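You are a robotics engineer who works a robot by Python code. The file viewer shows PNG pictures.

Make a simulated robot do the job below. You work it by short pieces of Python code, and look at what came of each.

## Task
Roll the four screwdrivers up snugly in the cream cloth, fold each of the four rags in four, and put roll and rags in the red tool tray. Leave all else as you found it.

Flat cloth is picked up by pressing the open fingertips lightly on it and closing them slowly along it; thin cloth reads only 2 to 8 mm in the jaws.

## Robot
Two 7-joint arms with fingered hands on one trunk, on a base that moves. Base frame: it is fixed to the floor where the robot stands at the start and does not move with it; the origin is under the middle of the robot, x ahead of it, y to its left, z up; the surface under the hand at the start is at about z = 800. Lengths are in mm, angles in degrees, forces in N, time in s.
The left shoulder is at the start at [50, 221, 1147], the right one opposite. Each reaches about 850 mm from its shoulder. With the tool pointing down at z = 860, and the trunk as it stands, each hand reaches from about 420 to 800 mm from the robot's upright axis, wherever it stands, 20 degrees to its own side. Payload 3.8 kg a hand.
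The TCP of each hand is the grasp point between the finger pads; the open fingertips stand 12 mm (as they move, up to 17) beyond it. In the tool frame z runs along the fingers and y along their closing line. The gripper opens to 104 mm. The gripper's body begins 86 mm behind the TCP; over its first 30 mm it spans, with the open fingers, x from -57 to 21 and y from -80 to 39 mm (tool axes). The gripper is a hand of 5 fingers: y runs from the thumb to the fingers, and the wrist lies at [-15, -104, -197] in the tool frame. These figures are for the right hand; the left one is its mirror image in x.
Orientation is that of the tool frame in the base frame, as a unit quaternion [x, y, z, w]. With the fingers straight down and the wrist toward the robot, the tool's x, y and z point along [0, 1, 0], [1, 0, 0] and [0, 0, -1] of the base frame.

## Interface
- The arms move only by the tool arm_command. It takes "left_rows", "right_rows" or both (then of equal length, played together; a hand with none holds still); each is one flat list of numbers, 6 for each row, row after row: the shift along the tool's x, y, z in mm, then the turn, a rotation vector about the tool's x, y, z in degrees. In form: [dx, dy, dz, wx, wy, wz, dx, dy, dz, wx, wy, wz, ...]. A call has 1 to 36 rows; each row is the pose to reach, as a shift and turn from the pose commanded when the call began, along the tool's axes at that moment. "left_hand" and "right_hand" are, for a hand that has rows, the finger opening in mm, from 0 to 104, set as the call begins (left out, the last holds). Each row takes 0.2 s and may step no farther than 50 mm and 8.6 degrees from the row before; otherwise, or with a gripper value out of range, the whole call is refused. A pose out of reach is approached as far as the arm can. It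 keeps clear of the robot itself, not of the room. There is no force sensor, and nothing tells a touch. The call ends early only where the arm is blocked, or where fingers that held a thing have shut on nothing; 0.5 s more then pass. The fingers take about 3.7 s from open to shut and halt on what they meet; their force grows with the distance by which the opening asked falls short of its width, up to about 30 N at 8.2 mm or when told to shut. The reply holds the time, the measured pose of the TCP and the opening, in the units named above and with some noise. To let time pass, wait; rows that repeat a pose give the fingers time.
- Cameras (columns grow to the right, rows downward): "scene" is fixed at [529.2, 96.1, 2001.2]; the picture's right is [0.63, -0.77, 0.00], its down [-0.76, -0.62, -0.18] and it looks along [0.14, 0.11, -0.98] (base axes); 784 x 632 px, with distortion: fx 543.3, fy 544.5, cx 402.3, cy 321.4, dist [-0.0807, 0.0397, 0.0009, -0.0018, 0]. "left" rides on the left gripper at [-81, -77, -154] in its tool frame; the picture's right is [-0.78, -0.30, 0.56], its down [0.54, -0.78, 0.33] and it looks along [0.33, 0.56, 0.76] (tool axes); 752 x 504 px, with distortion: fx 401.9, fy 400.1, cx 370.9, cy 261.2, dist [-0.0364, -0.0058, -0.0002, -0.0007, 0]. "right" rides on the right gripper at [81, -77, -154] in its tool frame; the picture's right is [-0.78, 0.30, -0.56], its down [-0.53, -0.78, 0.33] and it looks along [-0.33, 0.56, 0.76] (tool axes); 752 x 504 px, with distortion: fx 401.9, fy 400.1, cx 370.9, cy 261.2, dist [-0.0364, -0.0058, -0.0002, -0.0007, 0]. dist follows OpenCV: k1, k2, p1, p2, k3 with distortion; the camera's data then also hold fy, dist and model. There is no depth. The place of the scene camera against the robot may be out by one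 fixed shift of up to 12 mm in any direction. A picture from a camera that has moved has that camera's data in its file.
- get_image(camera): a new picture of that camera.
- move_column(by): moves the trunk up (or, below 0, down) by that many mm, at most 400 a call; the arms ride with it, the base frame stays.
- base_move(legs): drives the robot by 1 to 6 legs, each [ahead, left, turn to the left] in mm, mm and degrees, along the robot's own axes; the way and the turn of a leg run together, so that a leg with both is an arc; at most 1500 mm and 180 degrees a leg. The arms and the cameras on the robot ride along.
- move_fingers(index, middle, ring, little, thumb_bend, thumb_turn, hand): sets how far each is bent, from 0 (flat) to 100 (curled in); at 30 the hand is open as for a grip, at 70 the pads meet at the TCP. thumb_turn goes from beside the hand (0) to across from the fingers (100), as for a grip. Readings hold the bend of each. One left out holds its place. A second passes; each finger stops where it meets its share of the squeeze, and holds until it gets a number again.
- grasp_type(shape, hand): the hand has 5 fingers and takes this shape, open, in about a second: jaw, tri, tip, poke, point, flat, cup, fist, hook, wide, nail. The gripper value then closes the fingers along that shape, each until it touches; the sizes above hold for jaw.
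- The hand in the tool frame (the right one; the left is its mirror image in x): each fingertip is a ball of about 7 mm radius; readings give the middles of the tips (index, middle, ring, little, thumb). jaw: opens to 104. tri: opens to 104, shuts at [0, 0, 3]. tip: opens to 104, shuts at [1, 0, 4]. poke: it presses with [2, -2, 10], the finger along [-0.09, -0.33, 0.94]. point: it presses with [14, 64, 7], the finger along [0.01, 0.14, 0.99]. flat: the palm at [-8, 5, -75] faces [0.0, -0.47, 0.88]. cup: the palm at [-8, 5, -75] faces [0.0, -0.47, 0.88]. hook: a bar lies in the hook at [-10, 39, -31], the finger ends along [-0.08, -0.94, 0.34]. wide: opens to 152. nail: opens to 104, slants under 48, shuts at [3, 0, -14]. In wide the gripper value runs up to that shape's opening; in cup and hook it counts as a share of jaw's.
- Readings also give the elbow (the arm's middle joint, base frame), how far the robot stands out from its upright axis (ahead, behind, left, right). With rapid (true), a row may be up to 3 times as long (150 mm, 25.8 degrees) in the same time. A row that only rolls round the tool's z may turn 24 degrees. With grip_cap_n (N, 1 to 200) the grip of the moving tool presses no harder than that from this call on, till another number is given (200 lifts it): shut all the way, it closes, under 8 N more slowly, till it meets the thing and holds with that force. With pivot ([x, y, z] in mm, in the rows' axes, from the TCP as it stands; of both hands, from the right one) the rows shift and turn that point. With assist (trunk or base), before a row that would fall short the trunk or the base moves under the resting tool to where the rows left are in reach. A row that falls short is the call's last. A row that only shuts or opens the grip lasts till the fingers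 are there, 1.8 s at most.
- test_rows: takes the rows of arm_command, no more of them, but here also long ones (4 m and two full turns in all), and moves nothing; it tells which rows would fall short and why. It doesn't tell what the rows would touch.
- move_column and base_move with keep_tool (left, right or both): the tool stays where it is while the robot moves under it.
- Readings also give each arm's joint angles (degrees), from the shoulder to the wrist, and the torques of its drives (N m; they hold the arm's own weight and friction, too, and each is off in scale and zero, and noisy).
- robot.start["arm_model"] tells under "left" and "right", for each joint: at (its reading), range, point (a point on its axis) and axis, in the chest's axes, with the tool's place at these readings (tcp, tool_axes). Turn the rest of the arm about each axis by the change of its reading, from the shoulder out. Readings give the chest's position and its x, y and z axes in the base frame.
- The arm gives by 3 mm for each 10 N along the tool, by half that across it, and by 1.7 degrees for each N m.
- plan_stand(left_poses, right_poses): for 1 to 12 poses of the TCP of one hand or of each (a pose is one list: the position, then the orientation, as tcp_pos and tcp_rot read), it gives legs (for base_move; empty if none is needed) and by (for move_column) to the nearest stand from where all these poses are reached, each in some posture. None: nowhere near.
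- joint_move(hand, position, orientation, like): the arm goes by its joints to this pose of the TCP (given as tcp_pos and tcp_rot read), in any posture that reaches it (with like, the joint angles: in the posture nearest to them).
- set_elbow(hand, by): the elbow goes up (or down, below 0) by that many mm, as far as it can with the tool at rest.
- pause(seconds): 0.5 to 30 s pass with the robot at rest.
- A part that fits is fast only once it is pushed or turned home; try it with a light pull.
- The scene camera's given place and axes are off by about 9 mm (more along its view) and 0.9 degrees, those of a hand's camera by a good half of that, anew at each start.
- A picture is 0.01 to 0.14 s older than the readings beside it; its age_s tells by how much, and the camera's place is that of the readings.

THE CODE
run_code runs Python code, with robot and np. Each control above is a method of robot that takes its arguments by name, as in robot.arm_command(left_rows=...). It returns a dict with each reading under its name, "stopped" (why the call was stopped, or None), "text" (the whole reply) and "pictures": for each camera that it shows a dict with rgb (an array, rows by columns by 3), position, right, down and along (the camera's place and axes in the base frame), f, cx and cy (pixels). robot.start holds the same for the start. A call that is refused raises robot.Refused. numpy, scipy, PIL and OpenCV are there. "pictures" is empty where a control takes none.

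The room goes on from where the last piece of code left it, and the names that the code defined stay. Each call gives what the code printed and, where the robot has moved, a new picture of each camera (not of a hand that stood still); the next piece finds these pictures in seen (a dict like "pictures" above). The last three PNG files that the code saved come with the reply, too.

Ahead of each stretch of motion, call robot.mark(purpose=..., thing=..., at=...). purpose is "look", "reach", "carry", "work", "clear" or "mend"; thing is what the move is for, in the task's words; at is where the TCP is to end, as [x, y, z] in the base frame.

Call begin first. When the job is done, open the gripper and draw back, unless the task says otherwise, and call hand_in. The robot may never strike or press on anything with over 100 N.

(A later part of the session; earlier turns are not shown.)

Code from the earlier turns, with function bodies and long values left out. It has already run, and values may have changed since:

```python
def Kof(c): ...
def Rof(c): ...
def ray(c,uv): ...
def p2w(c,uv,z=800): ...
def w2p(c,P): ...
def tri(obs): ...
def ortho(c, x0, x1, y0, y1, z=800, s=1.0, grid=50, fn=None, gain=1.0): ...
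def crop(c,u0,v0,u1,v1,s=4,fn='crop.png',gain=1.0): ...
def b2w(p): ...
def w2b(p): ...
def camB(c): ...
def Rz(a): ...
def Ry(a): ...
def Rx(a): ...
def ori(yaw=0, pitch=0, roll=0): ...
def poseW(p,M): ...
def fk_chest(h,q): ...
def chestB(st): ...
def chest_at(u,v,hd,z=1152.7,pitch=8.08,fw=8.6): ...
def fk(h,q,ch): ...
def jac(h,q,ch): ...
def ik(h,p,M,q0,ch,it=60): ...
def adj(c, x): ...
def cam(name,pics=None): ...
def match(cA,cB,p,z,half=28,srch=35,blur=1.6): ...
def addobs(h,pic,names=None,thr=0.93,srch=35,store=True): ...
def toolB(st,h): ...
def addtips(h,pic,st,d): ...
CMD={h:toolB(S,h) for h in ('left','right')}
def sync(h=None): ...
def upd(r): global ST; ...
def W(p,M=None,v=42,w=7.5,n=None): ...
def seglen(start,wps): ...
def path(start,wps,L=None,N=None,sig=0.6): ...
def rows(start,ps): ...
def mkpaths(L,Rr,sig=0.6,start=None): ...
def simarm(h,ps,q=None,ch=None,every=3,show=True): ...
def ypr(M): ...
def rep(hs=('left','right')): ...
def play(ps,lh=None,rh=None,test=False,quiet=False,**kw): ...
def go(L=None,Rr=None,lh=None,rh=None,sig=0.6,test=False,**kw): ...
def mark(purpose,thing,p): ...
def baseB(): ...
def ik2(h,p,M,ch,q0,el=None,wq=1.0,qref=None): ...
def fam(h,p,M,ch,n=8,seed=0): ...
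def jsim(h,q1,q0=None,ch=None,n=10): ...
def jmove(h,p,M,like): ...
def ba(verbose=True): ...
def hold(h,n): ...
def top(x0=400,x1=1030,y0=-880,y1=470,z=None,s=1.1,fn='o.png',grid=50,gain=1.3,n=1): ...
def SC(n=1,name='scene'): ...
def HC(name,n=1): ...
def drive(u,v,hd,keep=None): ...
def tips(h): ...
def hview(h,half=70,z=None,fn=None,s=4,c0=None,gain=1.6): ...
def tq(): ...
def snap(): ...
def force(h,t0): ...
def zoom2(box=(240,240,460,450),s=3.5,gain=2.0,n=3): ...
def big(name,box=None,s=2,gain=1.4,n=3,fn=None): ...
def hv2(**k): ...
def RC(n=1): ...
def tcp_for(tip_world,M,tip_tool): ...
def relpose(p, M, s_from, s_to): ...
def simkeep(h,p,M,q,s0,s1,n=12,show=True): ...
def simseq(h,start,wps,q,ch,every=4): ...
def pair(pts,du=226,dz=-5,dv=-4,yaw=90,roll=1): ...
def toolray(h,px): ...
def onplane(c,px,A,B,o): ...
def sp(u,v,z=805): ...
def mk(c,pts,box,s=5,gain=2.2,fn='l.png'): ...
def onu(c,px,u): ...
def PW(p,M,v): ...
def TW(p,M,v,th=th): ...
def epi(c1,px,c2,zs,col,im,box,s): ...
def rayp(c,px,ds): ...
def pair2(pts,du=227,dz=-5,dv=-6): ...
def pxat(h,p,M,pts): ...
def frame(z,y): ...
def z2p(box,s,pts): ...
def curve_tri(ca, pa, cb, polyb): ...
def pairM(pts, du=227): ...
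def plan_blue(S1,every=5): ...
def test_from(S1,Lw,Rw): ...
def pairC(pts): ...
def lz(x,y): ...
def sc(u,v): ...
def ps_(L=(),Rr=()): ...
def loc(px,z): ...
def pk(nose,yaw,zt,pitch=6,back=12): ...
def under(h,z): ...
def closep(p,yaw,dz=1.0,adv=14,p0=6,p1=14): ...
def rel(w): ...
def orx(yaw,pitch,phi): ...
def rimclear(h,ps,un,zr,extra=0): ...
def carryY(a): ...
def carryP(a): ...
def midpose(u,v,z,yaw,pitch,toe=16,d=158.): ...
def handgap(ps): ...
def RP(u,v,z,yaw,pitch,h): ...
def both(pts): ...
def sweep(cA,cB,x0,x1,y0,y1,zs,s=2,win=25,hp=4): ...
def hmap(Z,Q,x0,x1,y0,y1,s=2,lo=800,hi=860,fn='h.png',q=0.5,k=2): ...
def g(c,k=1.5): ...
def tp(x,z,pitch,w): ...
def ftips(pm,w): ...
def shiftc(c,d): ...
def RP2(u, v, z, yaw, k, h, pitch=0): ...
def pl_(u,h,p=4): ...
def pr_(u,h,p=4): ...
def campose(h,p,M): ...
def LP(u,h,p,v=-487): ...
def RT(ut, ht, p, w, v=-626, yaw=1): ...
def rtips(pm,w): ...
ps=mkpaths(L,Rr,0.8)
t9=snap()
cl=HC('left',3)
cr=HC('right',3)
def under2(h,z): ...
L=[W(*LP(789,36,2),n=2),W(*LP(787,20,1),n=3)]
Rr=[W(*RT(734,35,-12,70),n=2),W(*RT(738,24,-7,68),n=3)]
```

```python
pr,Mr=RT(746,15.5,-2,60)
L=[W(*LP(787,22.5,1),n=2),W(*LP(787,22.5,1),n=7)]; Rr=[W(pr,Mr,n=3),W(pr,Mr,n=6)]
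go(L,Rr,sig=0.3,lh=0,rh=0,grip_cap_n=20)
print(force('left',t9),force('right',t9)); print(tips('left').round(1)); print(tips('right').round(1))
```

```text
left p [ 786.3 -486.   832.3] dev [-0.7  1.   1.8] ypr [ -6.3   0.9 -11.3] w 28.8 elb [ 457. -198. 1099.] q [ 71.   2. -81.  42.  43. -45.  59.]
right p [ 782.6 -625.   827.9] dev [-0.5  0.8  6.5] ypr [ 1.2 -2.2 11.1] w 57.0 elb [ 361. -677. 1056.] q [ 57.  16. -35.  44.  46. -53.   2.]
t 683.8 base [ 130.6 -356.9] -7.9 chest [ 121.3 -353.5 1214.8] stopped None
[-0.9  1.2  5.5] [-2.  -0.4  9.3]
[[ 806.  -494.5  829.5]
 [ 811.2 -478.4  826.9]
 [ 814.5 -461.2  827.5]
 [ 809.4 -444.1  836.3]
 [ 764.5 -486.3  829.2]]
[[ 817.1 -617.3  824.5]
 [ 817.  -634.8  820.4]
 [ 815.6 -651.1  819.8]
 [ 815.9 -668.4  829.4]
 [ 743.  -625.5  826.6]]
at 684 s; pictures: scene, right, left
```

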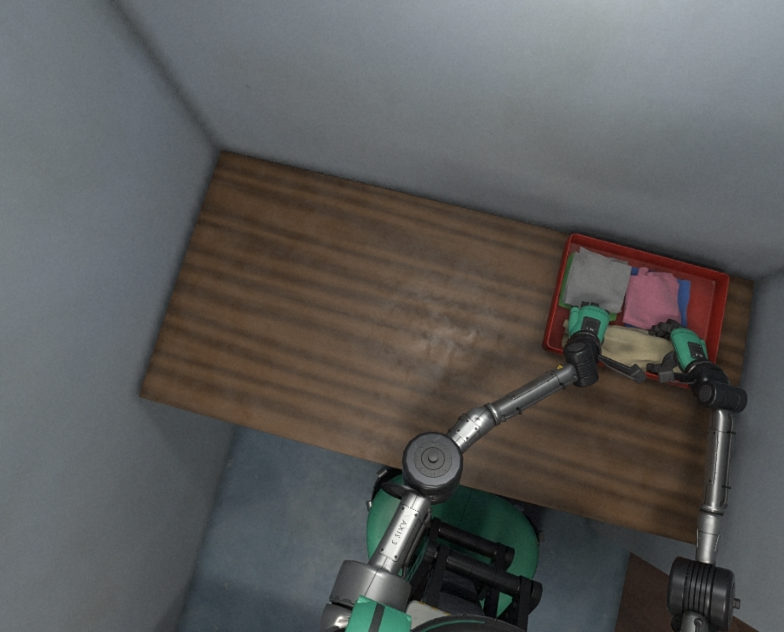

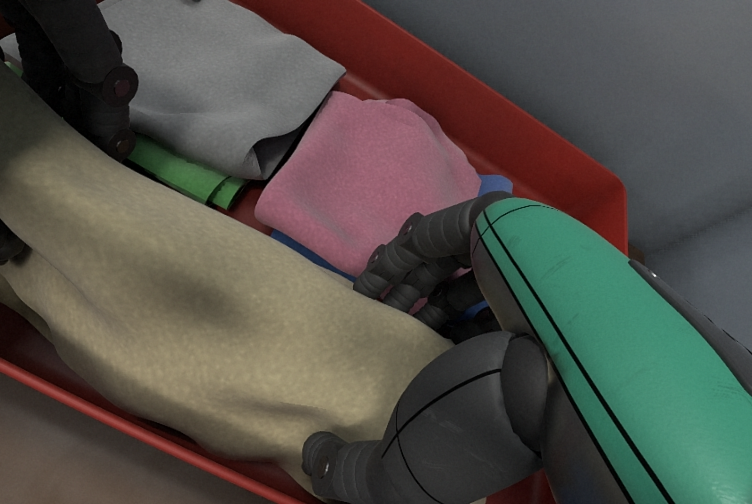

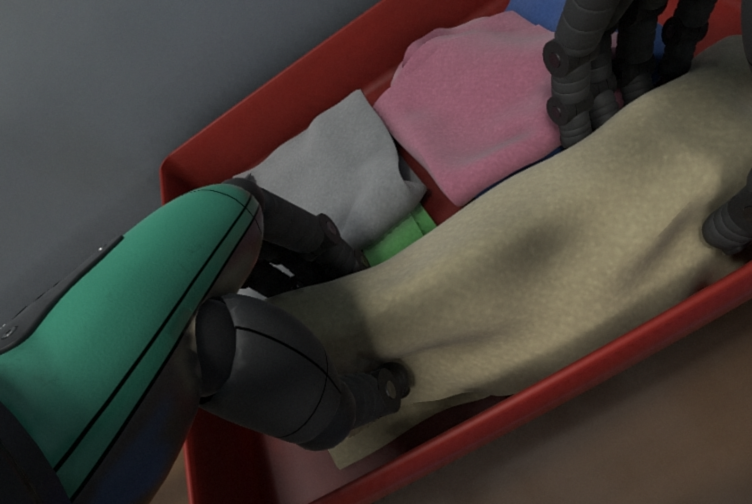

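```python
Rr=[W((784,-625.5,833),ori(1,9,11),n=5),W((784,-625.5,833),ori(1,9,11),n=3)]
L=[W(*LP(787,24,1),n=5),W(*LP(787,24,1),n=3)]
ps=mkpaths(L,Rr,0.3); print(handgap(ps),rimclear('right',ps['right'],722,852,24))
play(ps)
print(force('left',t9),force('right',t9)); print(tips('right').round(1))
```

```text
[ 7.  8.  9. 11. 13. 13. 13. 13.] [5. 4. 4. 3. 2. 2. 2. 2.]
left p [ 786.1 -486.7  837.7] dev [-0.9  0.3  5.7] ypr [ -6.3   1.1 -11.2] w 25.0 elb [ 458. -198. 1101.] q [ 71.   2. -81.  43.  43. -46.  59.]
right p [ 782.4 -625.   841. ] dev [-1.6  0.5  8. ] ypr [ 1.1  9.1 11.1] w 41.5 elb [ 324. -703. 1029.] q [ 48.  23. -35.  60.  45. -44.   6.]
t 685.9 base [ 130.6 -356.9] -7.9 chest [ 120.2 -353.3 1215.3] stopped None
[-2.1  2.1 12. ] [-4.1  0.1 10.4]
[[ 807.3 -617.5  842.2]
 [ 812.8 -634.7  839.4]
 [ 813.2 -651.1  840. ]
 [ 807.1 -669.3  848.5]
 [ 757.1 -625.4  834.8]]
at 686 s; pictures: scene, right, left
```

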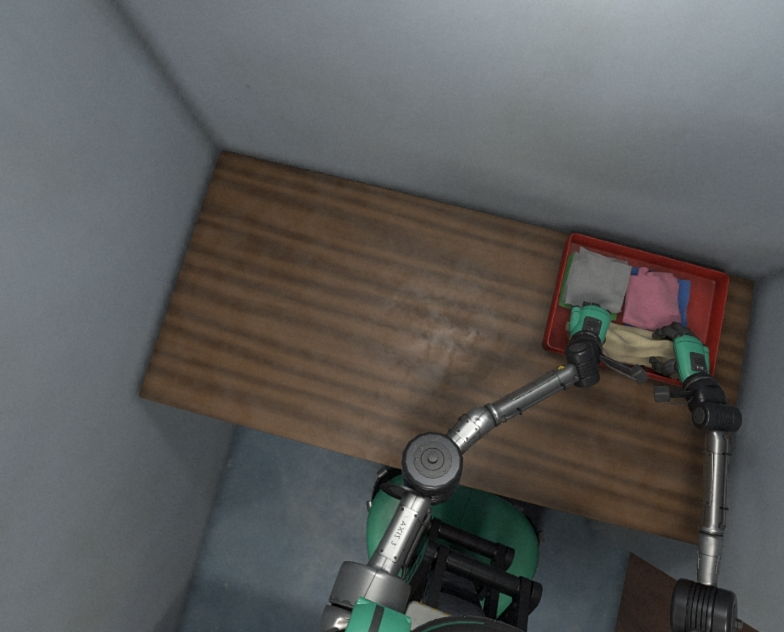

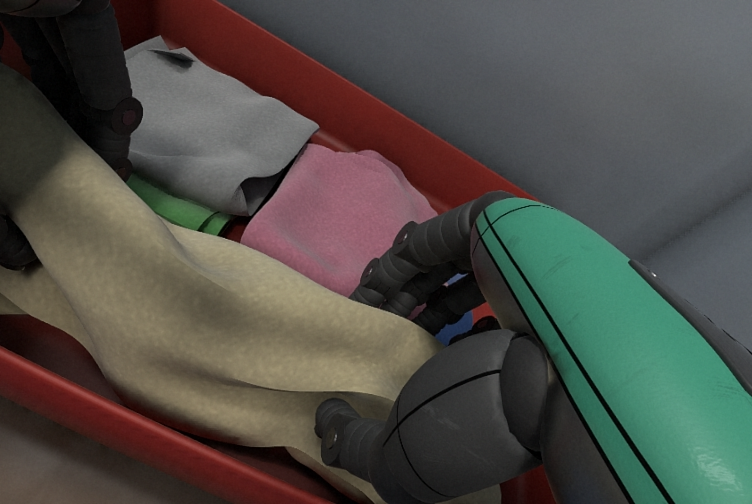

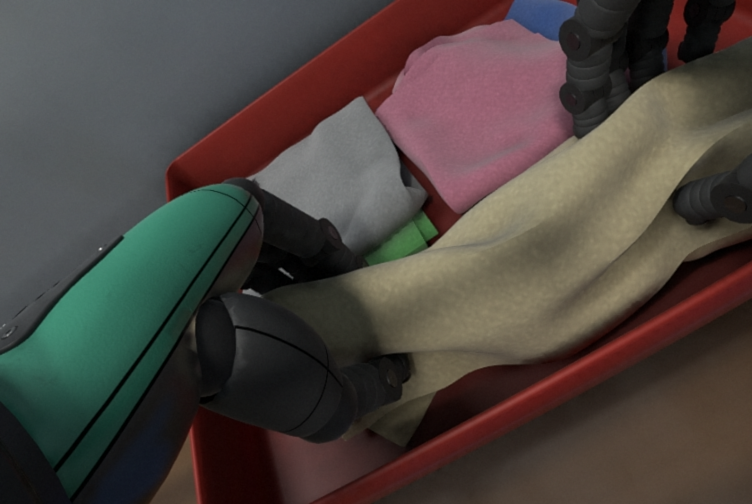

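```python
Rr=[W((783,-625.5,843),ori(1,6,11),n=6),W((783,-625.5,847),ori(1,4,11),n=5)]
L=[W(*LP(787,31,1),n=6),W(*LP(787,35,1),n=5)]
mark('carry','cream cloth roll',Rr[-1]['p'])
go(L,Rr,sig=0.3)
print(force('left',t9),force('right',t9)); print(tips('left').round(1)); print(tips('right').round(1))
```

```text
left p [ 786.7 -486.5  842.7] dev [-0.3  0.5 -0.3] ypr [ -6.    0.8 -10.8] w 21.0 elb [ 460. -195. 1103.] q [ 72.   2. -81.  45.  43. -47.  60.]
right p [ 782.2 -625.4  846.8] dev [-0.8  0.1 -0.2] ypr [ 0.8  4.  11. ] w 16.8 elb [ 337. -699. 1041.] q [ 52.  22. -35.  57.  45. -50.   7.]
t 688.6 base [ 130.6 -356.9] -7.9 chest [ 122.9 -354.1 1215.1] stopped None
[-0.3  0.3  0.2] [-1.3  1.   0.4]
[[ 802.8 -495.   841.5]
 [ 804.7 -478.6  837.3]
 [ 808.7 -462.2  837.9]
 [ 809.4 -443.4  846.1]
 [ 771.3 -490.6  841.8]]
[[ 793.4 -619.1  845.5]
 [ 796.7 -635.9  843.5]
 [ 804.5 -651.3  842.7]
 [ 795.3 -669.6  851.4]
 [ 776.7 -624.1  845.9]]
at 689 s; pictures: scene, right, left
```

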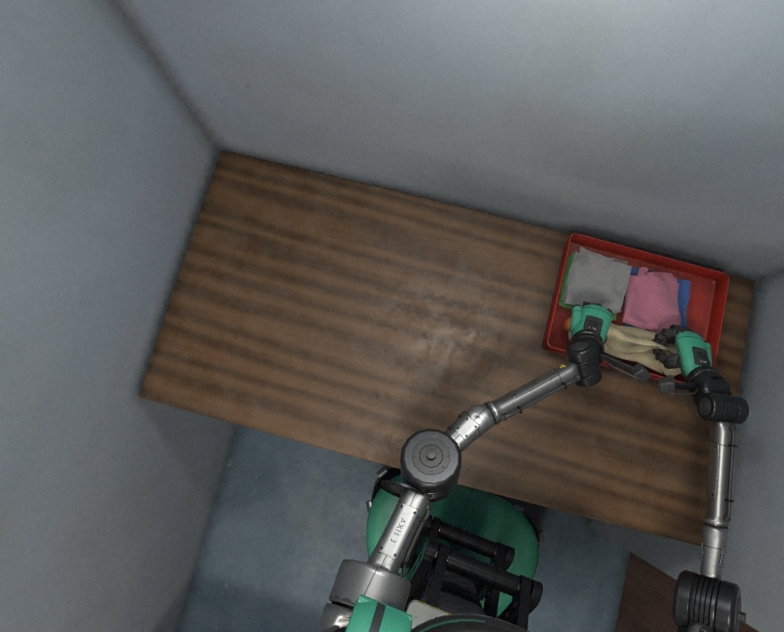

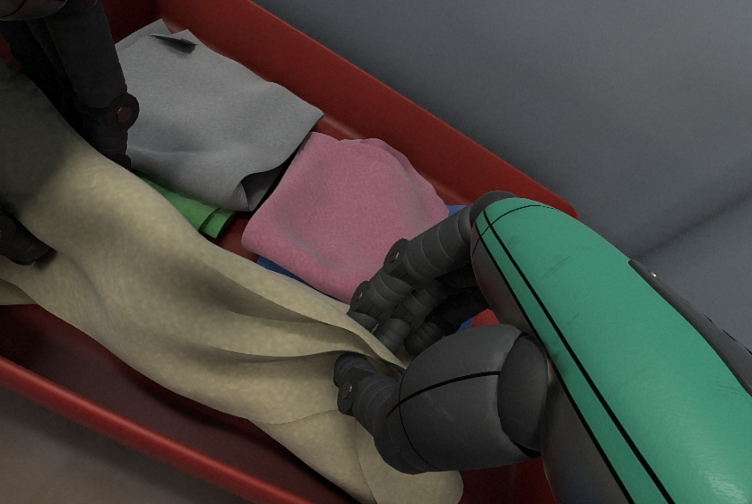

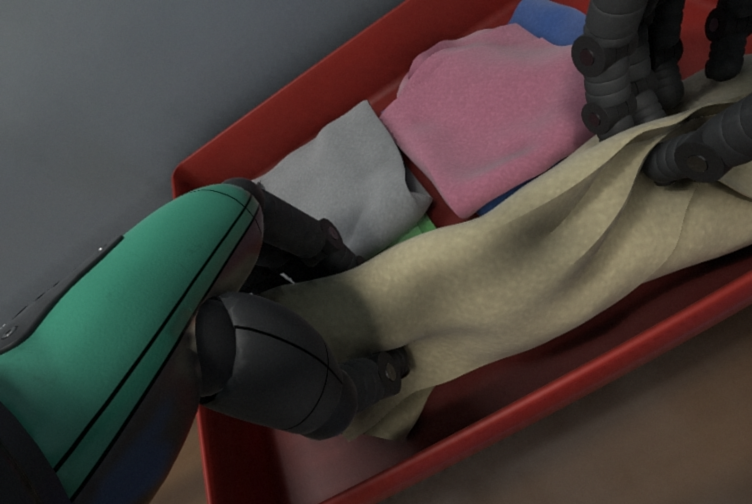

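```python
cs=HC('scene',10); cl=HC('left',5); cr=HC('right',5)
mk(cs,[],(550,295,720,385),s=6.5,gain=1.7,fn='o.png'); mk(cl,[],(220,60,752,504),s=2,gain=2.4,fn='l.png'); mk(cr,[],(0,120,560,504),s=2,gain=2.0,fn='r.png');
```

```text
at 689 s; pictures: o.png, l.png, r.png
```

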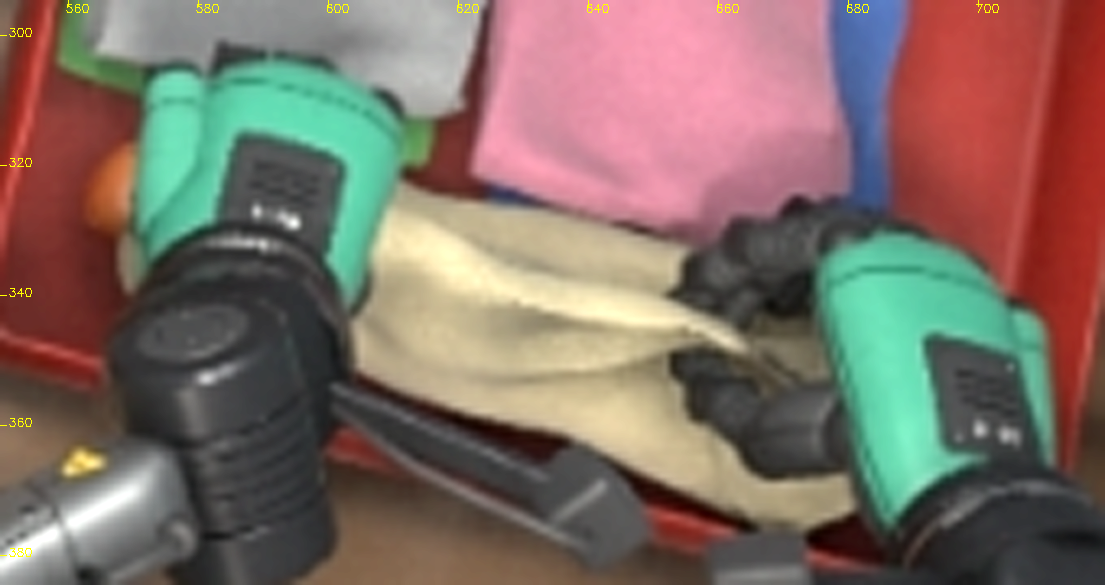

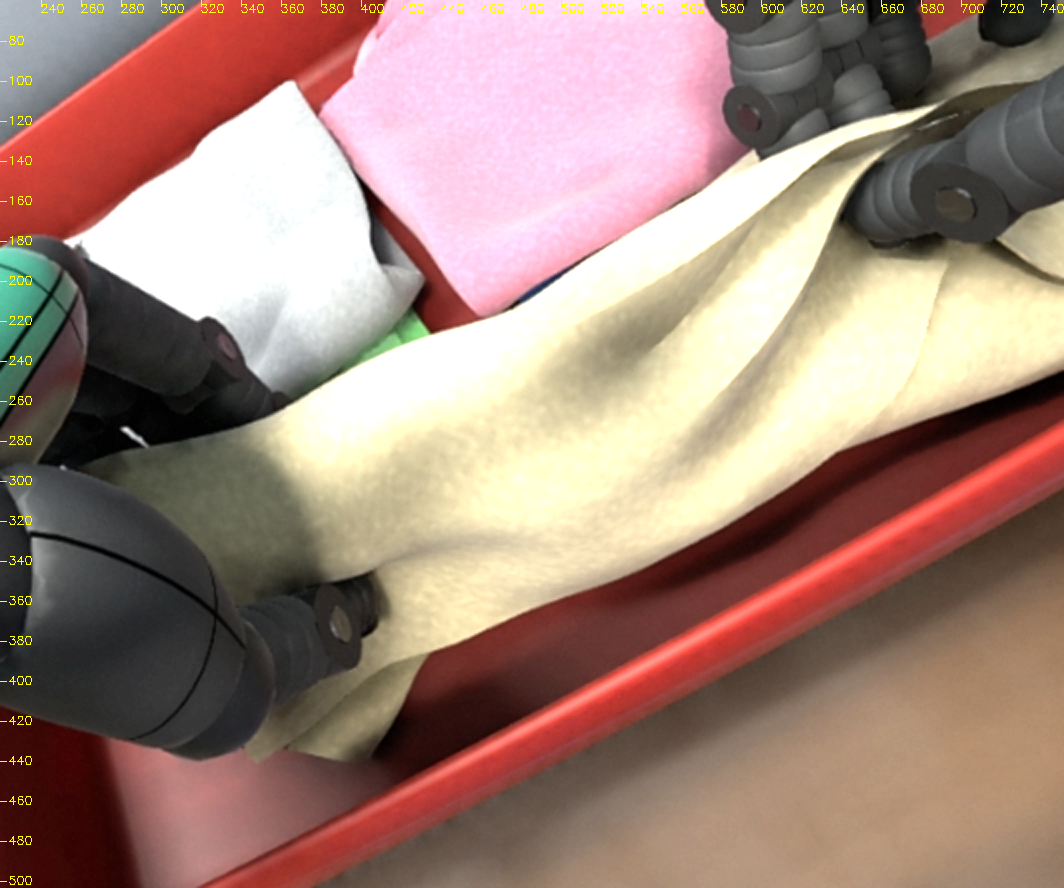

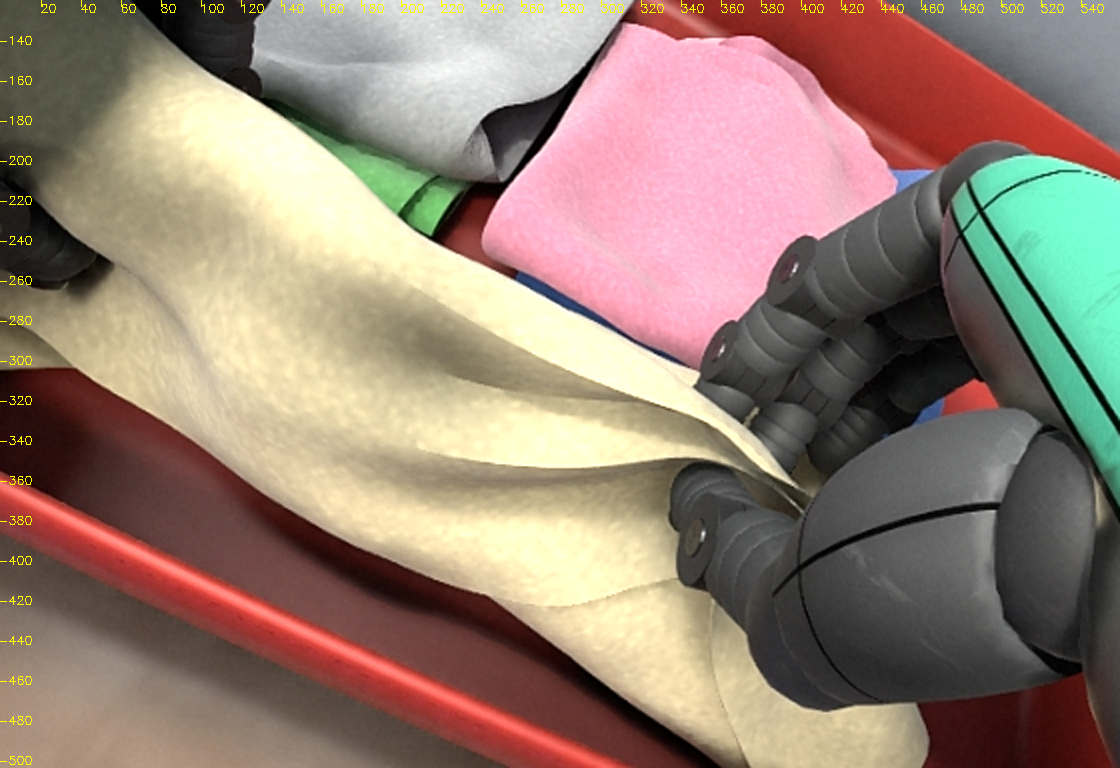

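```python
t10=snap(); clA,crA=cl,cr
pl,Ml=CMD['left']; pr,Mr=CMD['right']
go([W(pl+[0,0,25],Ml,n=7)],[W(pr+[0,0,25],Mr,n=7)],sig=0.5)
print(force('left',t10),force('right',t10)); print(tips('left').round(1)); print(tips('right').round(1))
cs=HC('scene',8); cl=HC('left',4); cr=HC('right',4)
mk(cs,[],(550,295,720,385),s=6.5,gain=1.7,fn='o.png'); mk(cl,[],(220,60,752,504),s=2,gain=2.4,fn='l.png'); mk(cr,[],(0,120,560,504),s=2,gain=2.0,fn='r.png');
```

```text
left p [ 787.8 -487.4  867.9] dev [ 0.8 -0.4 -0.1] ypr [ -6.    0.8 -11. ] w 20.2 elb [ 465. -187. 1112.] q [ 73.   4. -80.  49.  43. -51.  60.]
right p [ 783.2 -625.3  871.2] dev [ 0.2  0.2 -0.8] ypr [ 0.8  3.8 11. ] w 9.5 elb [ 339. -704. 1046.] q [ 52.  23. -35.  60.  45. -54.   9.]
t 691.1 base [ 130.6 -356.9] -7.9 chest [ 123.4 -354.1 1215.2] stopped None
[ 0.2 -0.1 -2.1] [ 0.9  0.  -1.8]
[[ 803.  -495.5  865.7]
 [ 803.3 -478.9  863.5]
 [ 805.2 -461.9  864.4]
 [ 808.3 -444.8  872.9]
 [ 776.9 -489.   867.5]]
[[ 792.7 -619.   869.6]
 [ 792.8 -635.7  866.5]
 [ 799.5 -651.4  866.8]
 [ 791.8 -669.4  875.3]
 [ 778.7 -625.   871.1]]
at 692 s; pictures: scene, right, left, o.png, l.png, r.png
```

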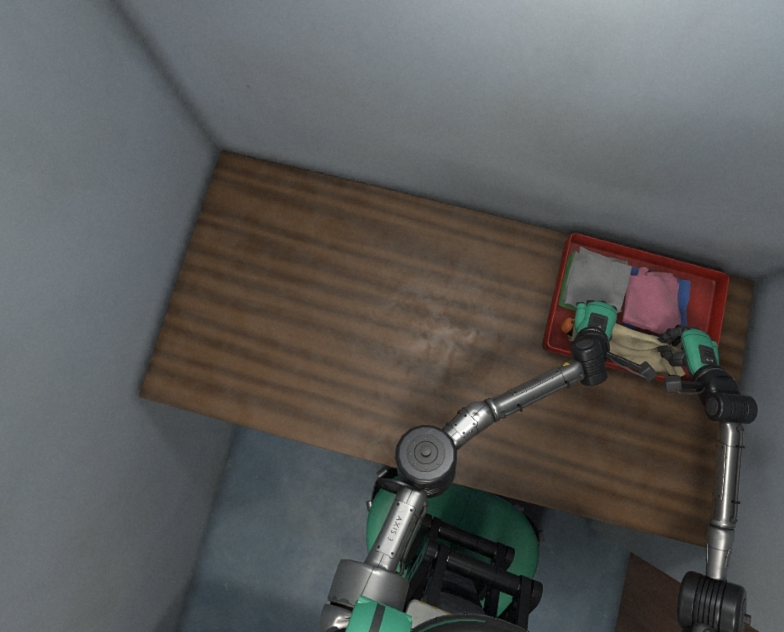

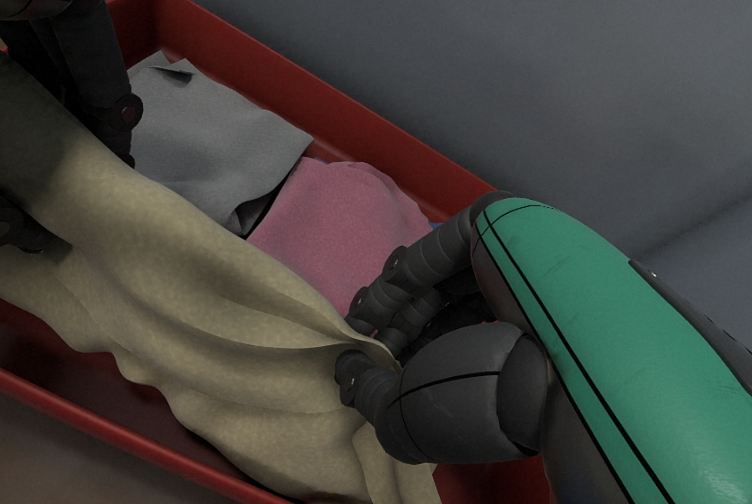

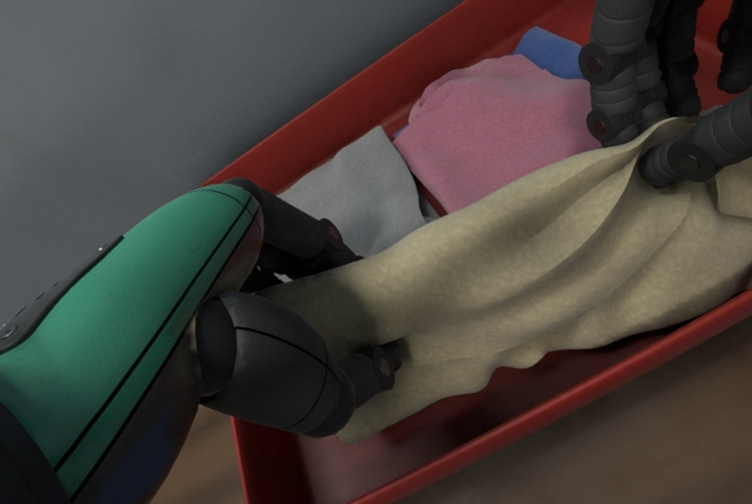

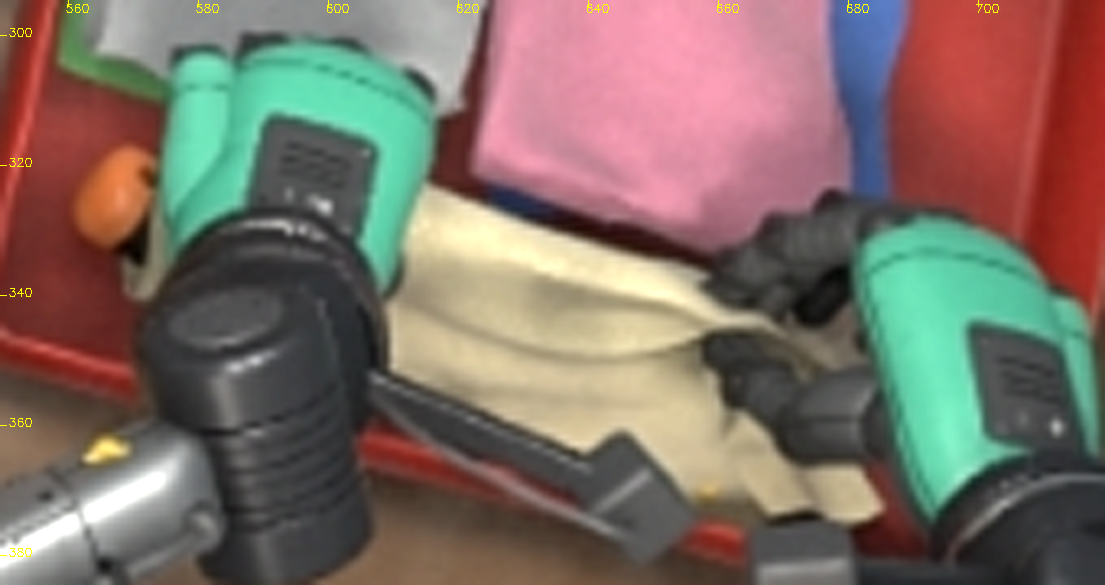

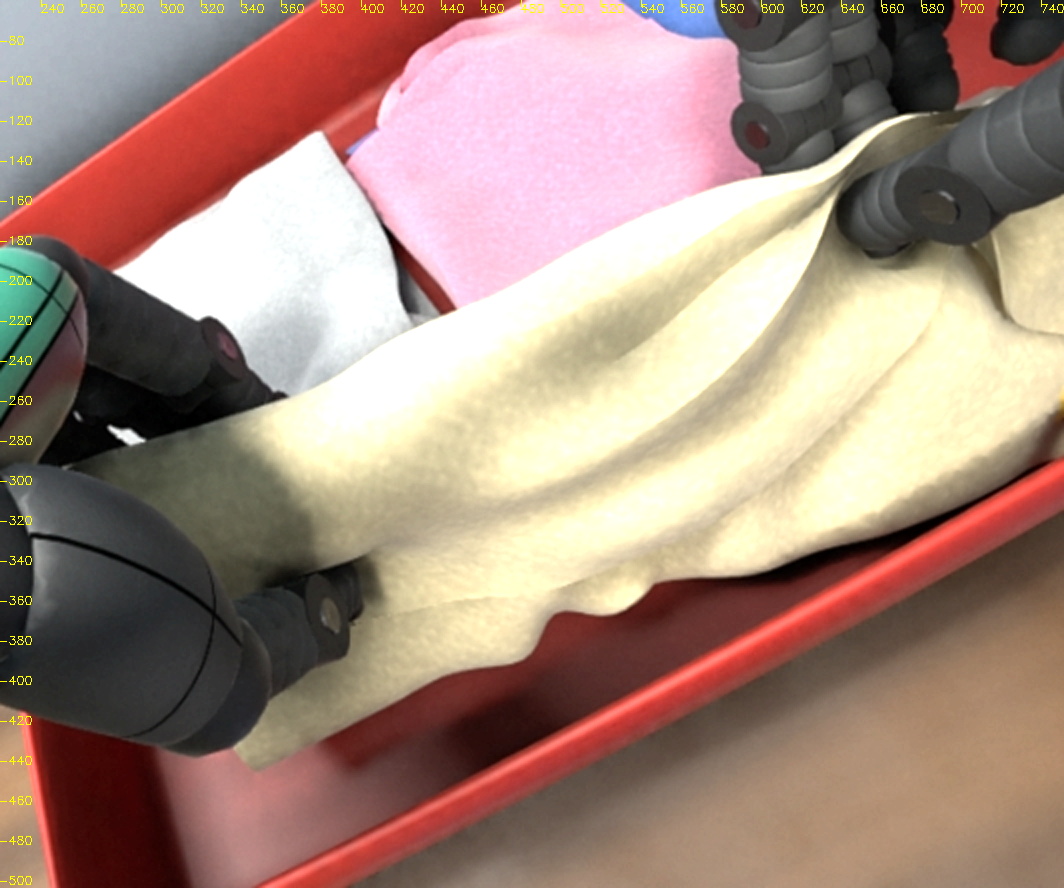

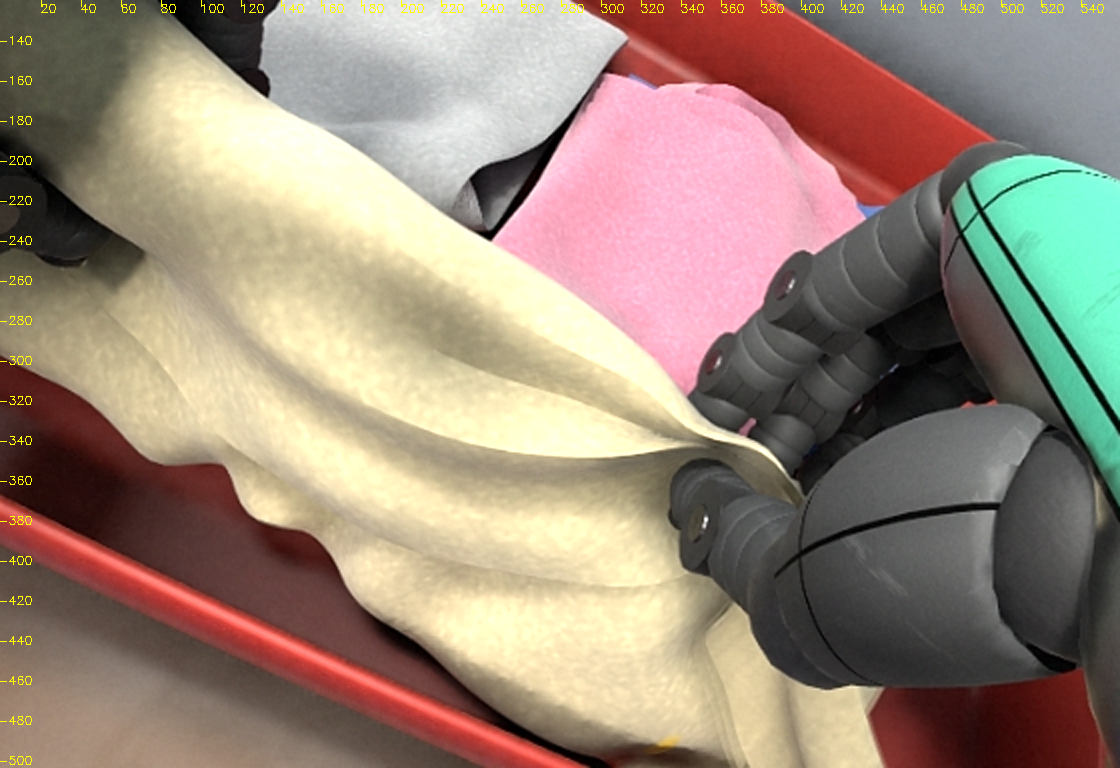

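```python
pl,Ml=CMD['left']; pr,Mr=CMD['right']
go([W(pl+[0,0,18],Ml,n=6)],[W(pr+[0,0,25],Mr,n=6)],sig=0.5)
print(force('left',t10),force('right',t10)); print(tips('left').round(1)); print(tips('right').round(1))
cs=HC('scene',8); cl=HC('left',4); cr=HC('right',4)
mk(cs,[],(550,295,720,385),s=6.5,gain=1.7,fn='o.png'); mk(cl,[],(220,60,752,504),s=2,gain=2.4,fn='l.png'); mk(cr,[],(0,120,560,504),s=2,gain=2.0,fn='r.png');
```

```text
left p [ 787.  -486.7  885.1] dev [-0.   0.3 -0.9] ypr [ -6.    0.8 -10.8] w 20.2 elb [ 468. -180. 1117.] q [ 74.   5. -79.  52.  43. -53.  60.]
right p [ 782.7 -625.5  897.5] dev [-0.3  0.   0.5] ypr [ 0.8  3.8 11. ] w 6.0 elb [ 339. -710. 1051.] q [ 54.  24. -34.  64.  45. -57.  10.]
t 694.9 base [ 130.6 -356.9] -7.9 chest [ 123.4 -354.1 1215.2] stopped None
[ 0.8 -0.3 -3.2] [ 1.6  0.5 -2.6]
[[ 802.1 -494.8  882.9]
 [ 802.4 -478.1  880.7]
 [ 804.4 -461.2  881.7]
 [ 807.5 -444.1  890.2]
 [ 776.1 -488.3  884.7]]
[[ 792.7 -618.5  895.7]
 [ 792.3 -635.9  892.8]
 [ 795.7 -651.5  893.6]
 [ 788.9 -669.2  901.4]
 [ 779.3 -623.9  896. ]]
at 695 s; pictures: scene, right, left, o.png, l.png, r.png
```

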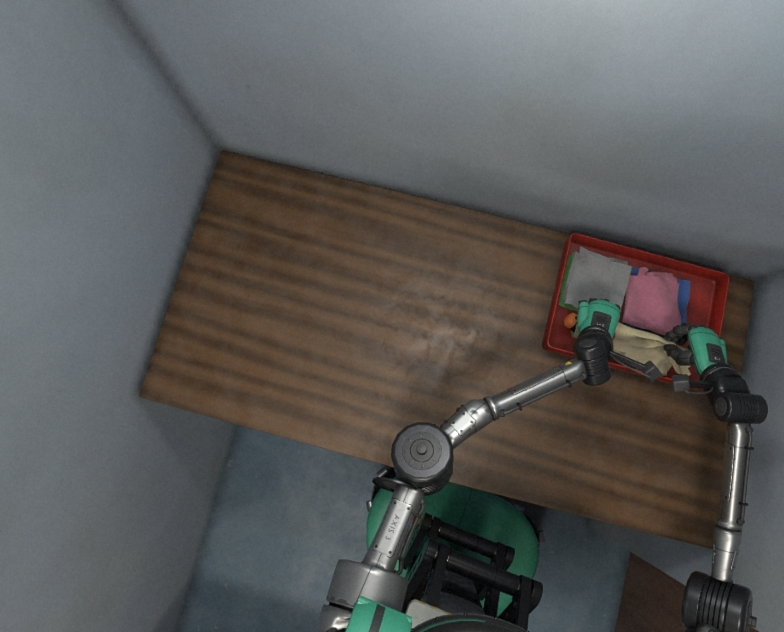

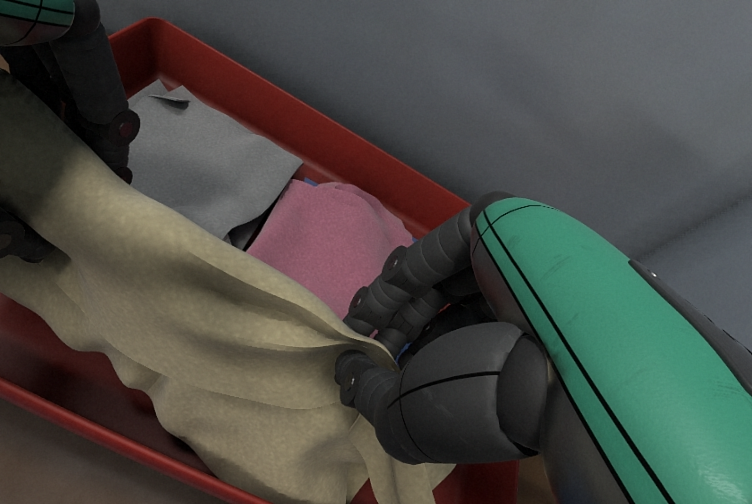

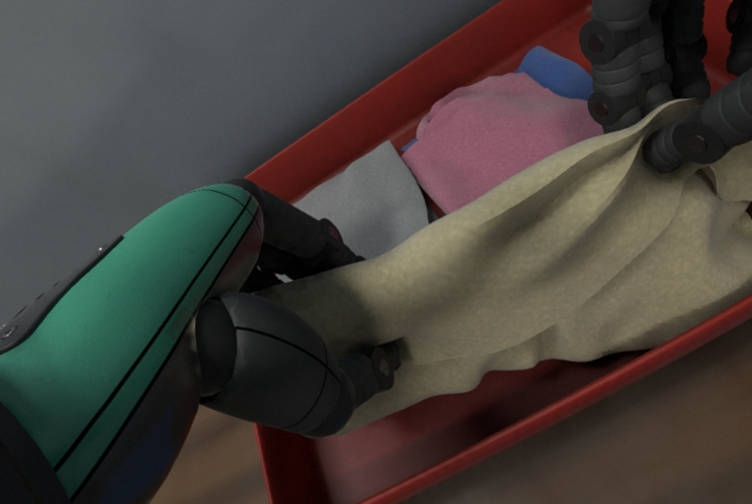

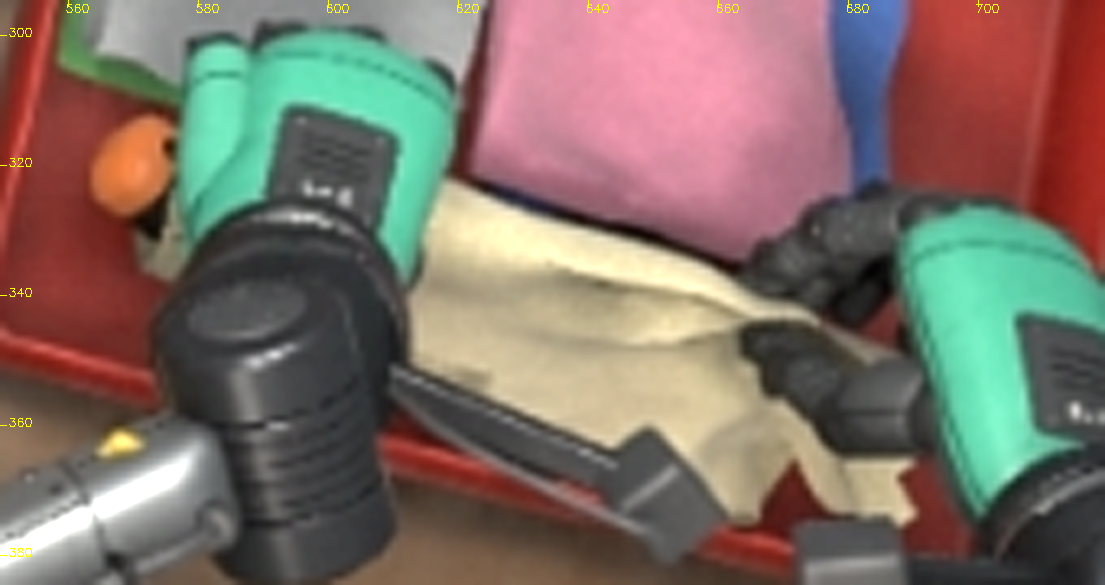

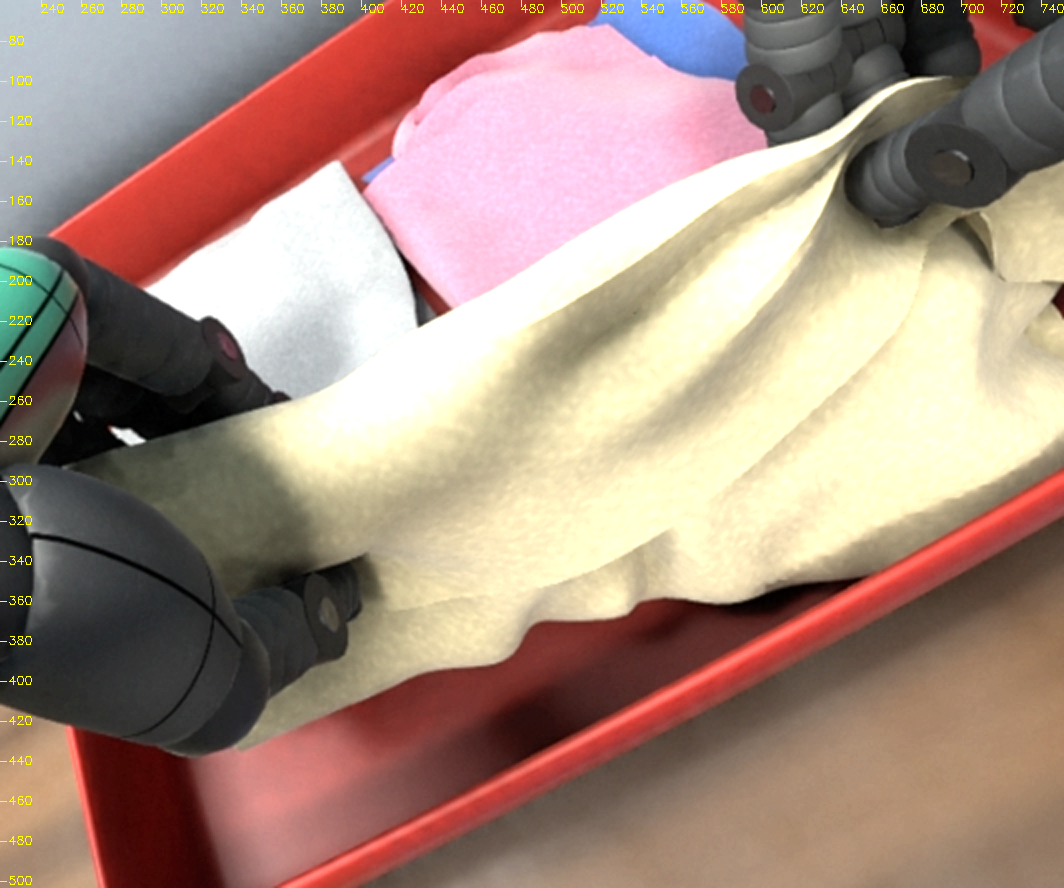

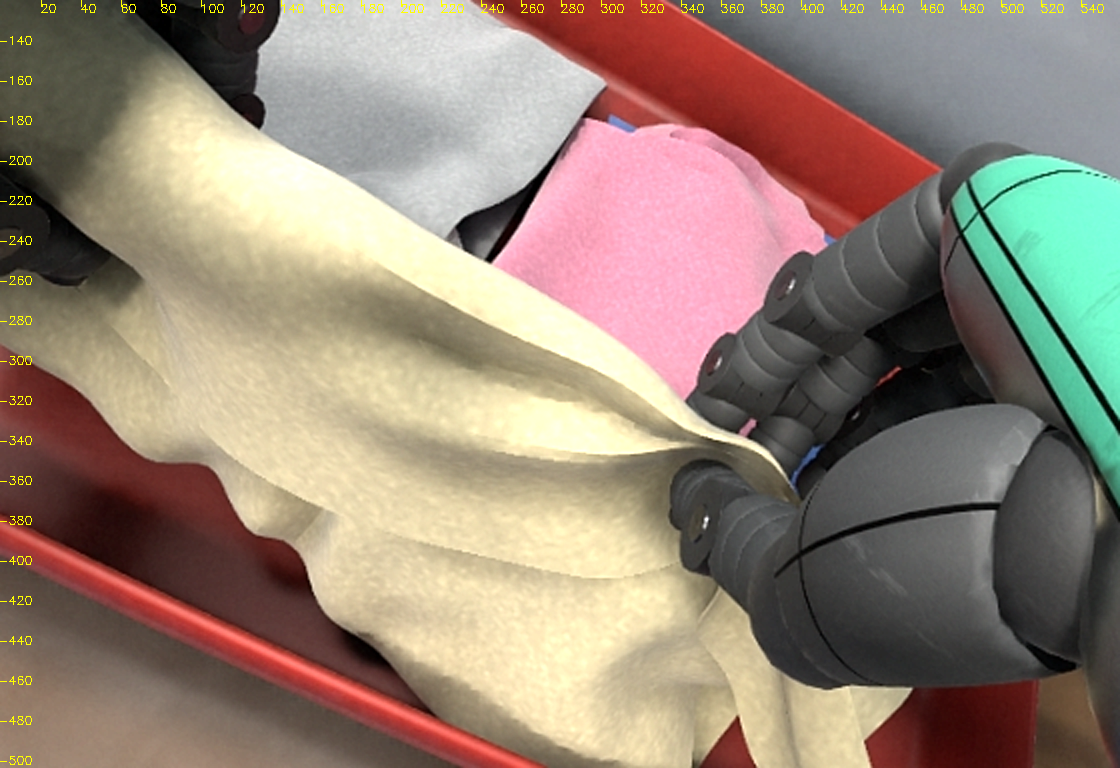

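```python
pl,Ml=CMD['left']; pr,Mr=CMD['right']
L=[W(pl,Ml,n=4),W((818,-505,928),ori(2,1,-4),n=7)]; Rr=[W(pr+[0,6,-14],Mr,n=4),W((785,-632,905),ori(6,0,13),n=7)]
ps=mkpaths(L,Rr,0.6); print(handgap(ps))
for yl,rl in ((2,-4),(-2,-8),(-6,-11)):
    print(yl,rl,handgap({'left':[(np.array([818,-505,928.]),ori(yl,1,rl))]*2,'right':[(np.array([785,-632,905.]),ori(6,0,13)),(np.array([785,-612,822.]),ori(10,-3,16))]}))
```

```text
[ 7.  6.  4.  3.  1. -1. -3. -4. -5. -5. -4. -3.]
2 -4 [-3. 47.]
-2 -8 [ 7. 55.]
-6 -11 [19. 63.]
at 695 s; pictures: none, as the robot has not moved
```

```python
L=[W(pl,Ml,n=4),W((818,-503,928),ori(-5,1,-11),n=7)]; Rr=[W(pr+[0,2,-14],ori(3,4,12),n=4),W((785,-634,905),ori(6,0,13),n=7)]
ps=mkpaths(L,Rr,0.6); print(handgap(ps))
mark('mend','cream cloth roll',Rr[-1]['p'])
play(ps,rh=76)
print(force('left',t10)); print(tips('left').round(1)); print(tips('right').round(1))
cs=HC('scene',8); cl=HC('left',4); cr=HC('right',4)
mk(cs,[],(550,285,720,385),s=6.5,gain=1.7,fn='o.png'); mk(cl,[],(220,60,752,504),s=2,gain=2.4,fn='l.png'); mk(cr,[],(0,60,560,504),s=2,gain=2.0,fn='r.png');
```

```text
[ 9. 10. 11. 12. 13. 14. 15. 17. 18. 19. 21. 22.]
left p [ 817.7 -502.9  927.2] dev [-0.3  0.1 -0.8] ypr [ -5.1   0.8 -11.2] w 19.5 elb [ 467. -227. 1153.] q [ 82.  -4. -81.  34.  53. -51.  53.]
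right p [ 784.7 -633.7  905.5] dev [-0.3  0.3  0.5] ypr [ 5.7  0.1 12.9] w 77.5 elb [ 358. -703. 1072.] q [ 59.  22. -33.  54.  52. -61.  -0.]
t 697.9 base [ 130.6 -356.9] -7.9 chest [ 123.2 -354.  1215.6] stopped None
[-1.6  1.1 -0.3]
[[ 833.2 -509.5  925.9]
 [ 832.9 -494.   924. ]
 [ 833.6 -477.4  922.9]
 [ 837.5 -459.9  932.1]
 [ 807.7 -503.9  926.4]]
[[ 828.6 -622.   902.9]
 [ 830.7 -639.1  899.7]
 [ 831.8 -655.8  899.8]
 [ 836.2 -674.   909.4]
 [ 738.2 -637.7  902.8]]
at 698 s; pictures: scene, right, left, o.png, l.png, r.png
```

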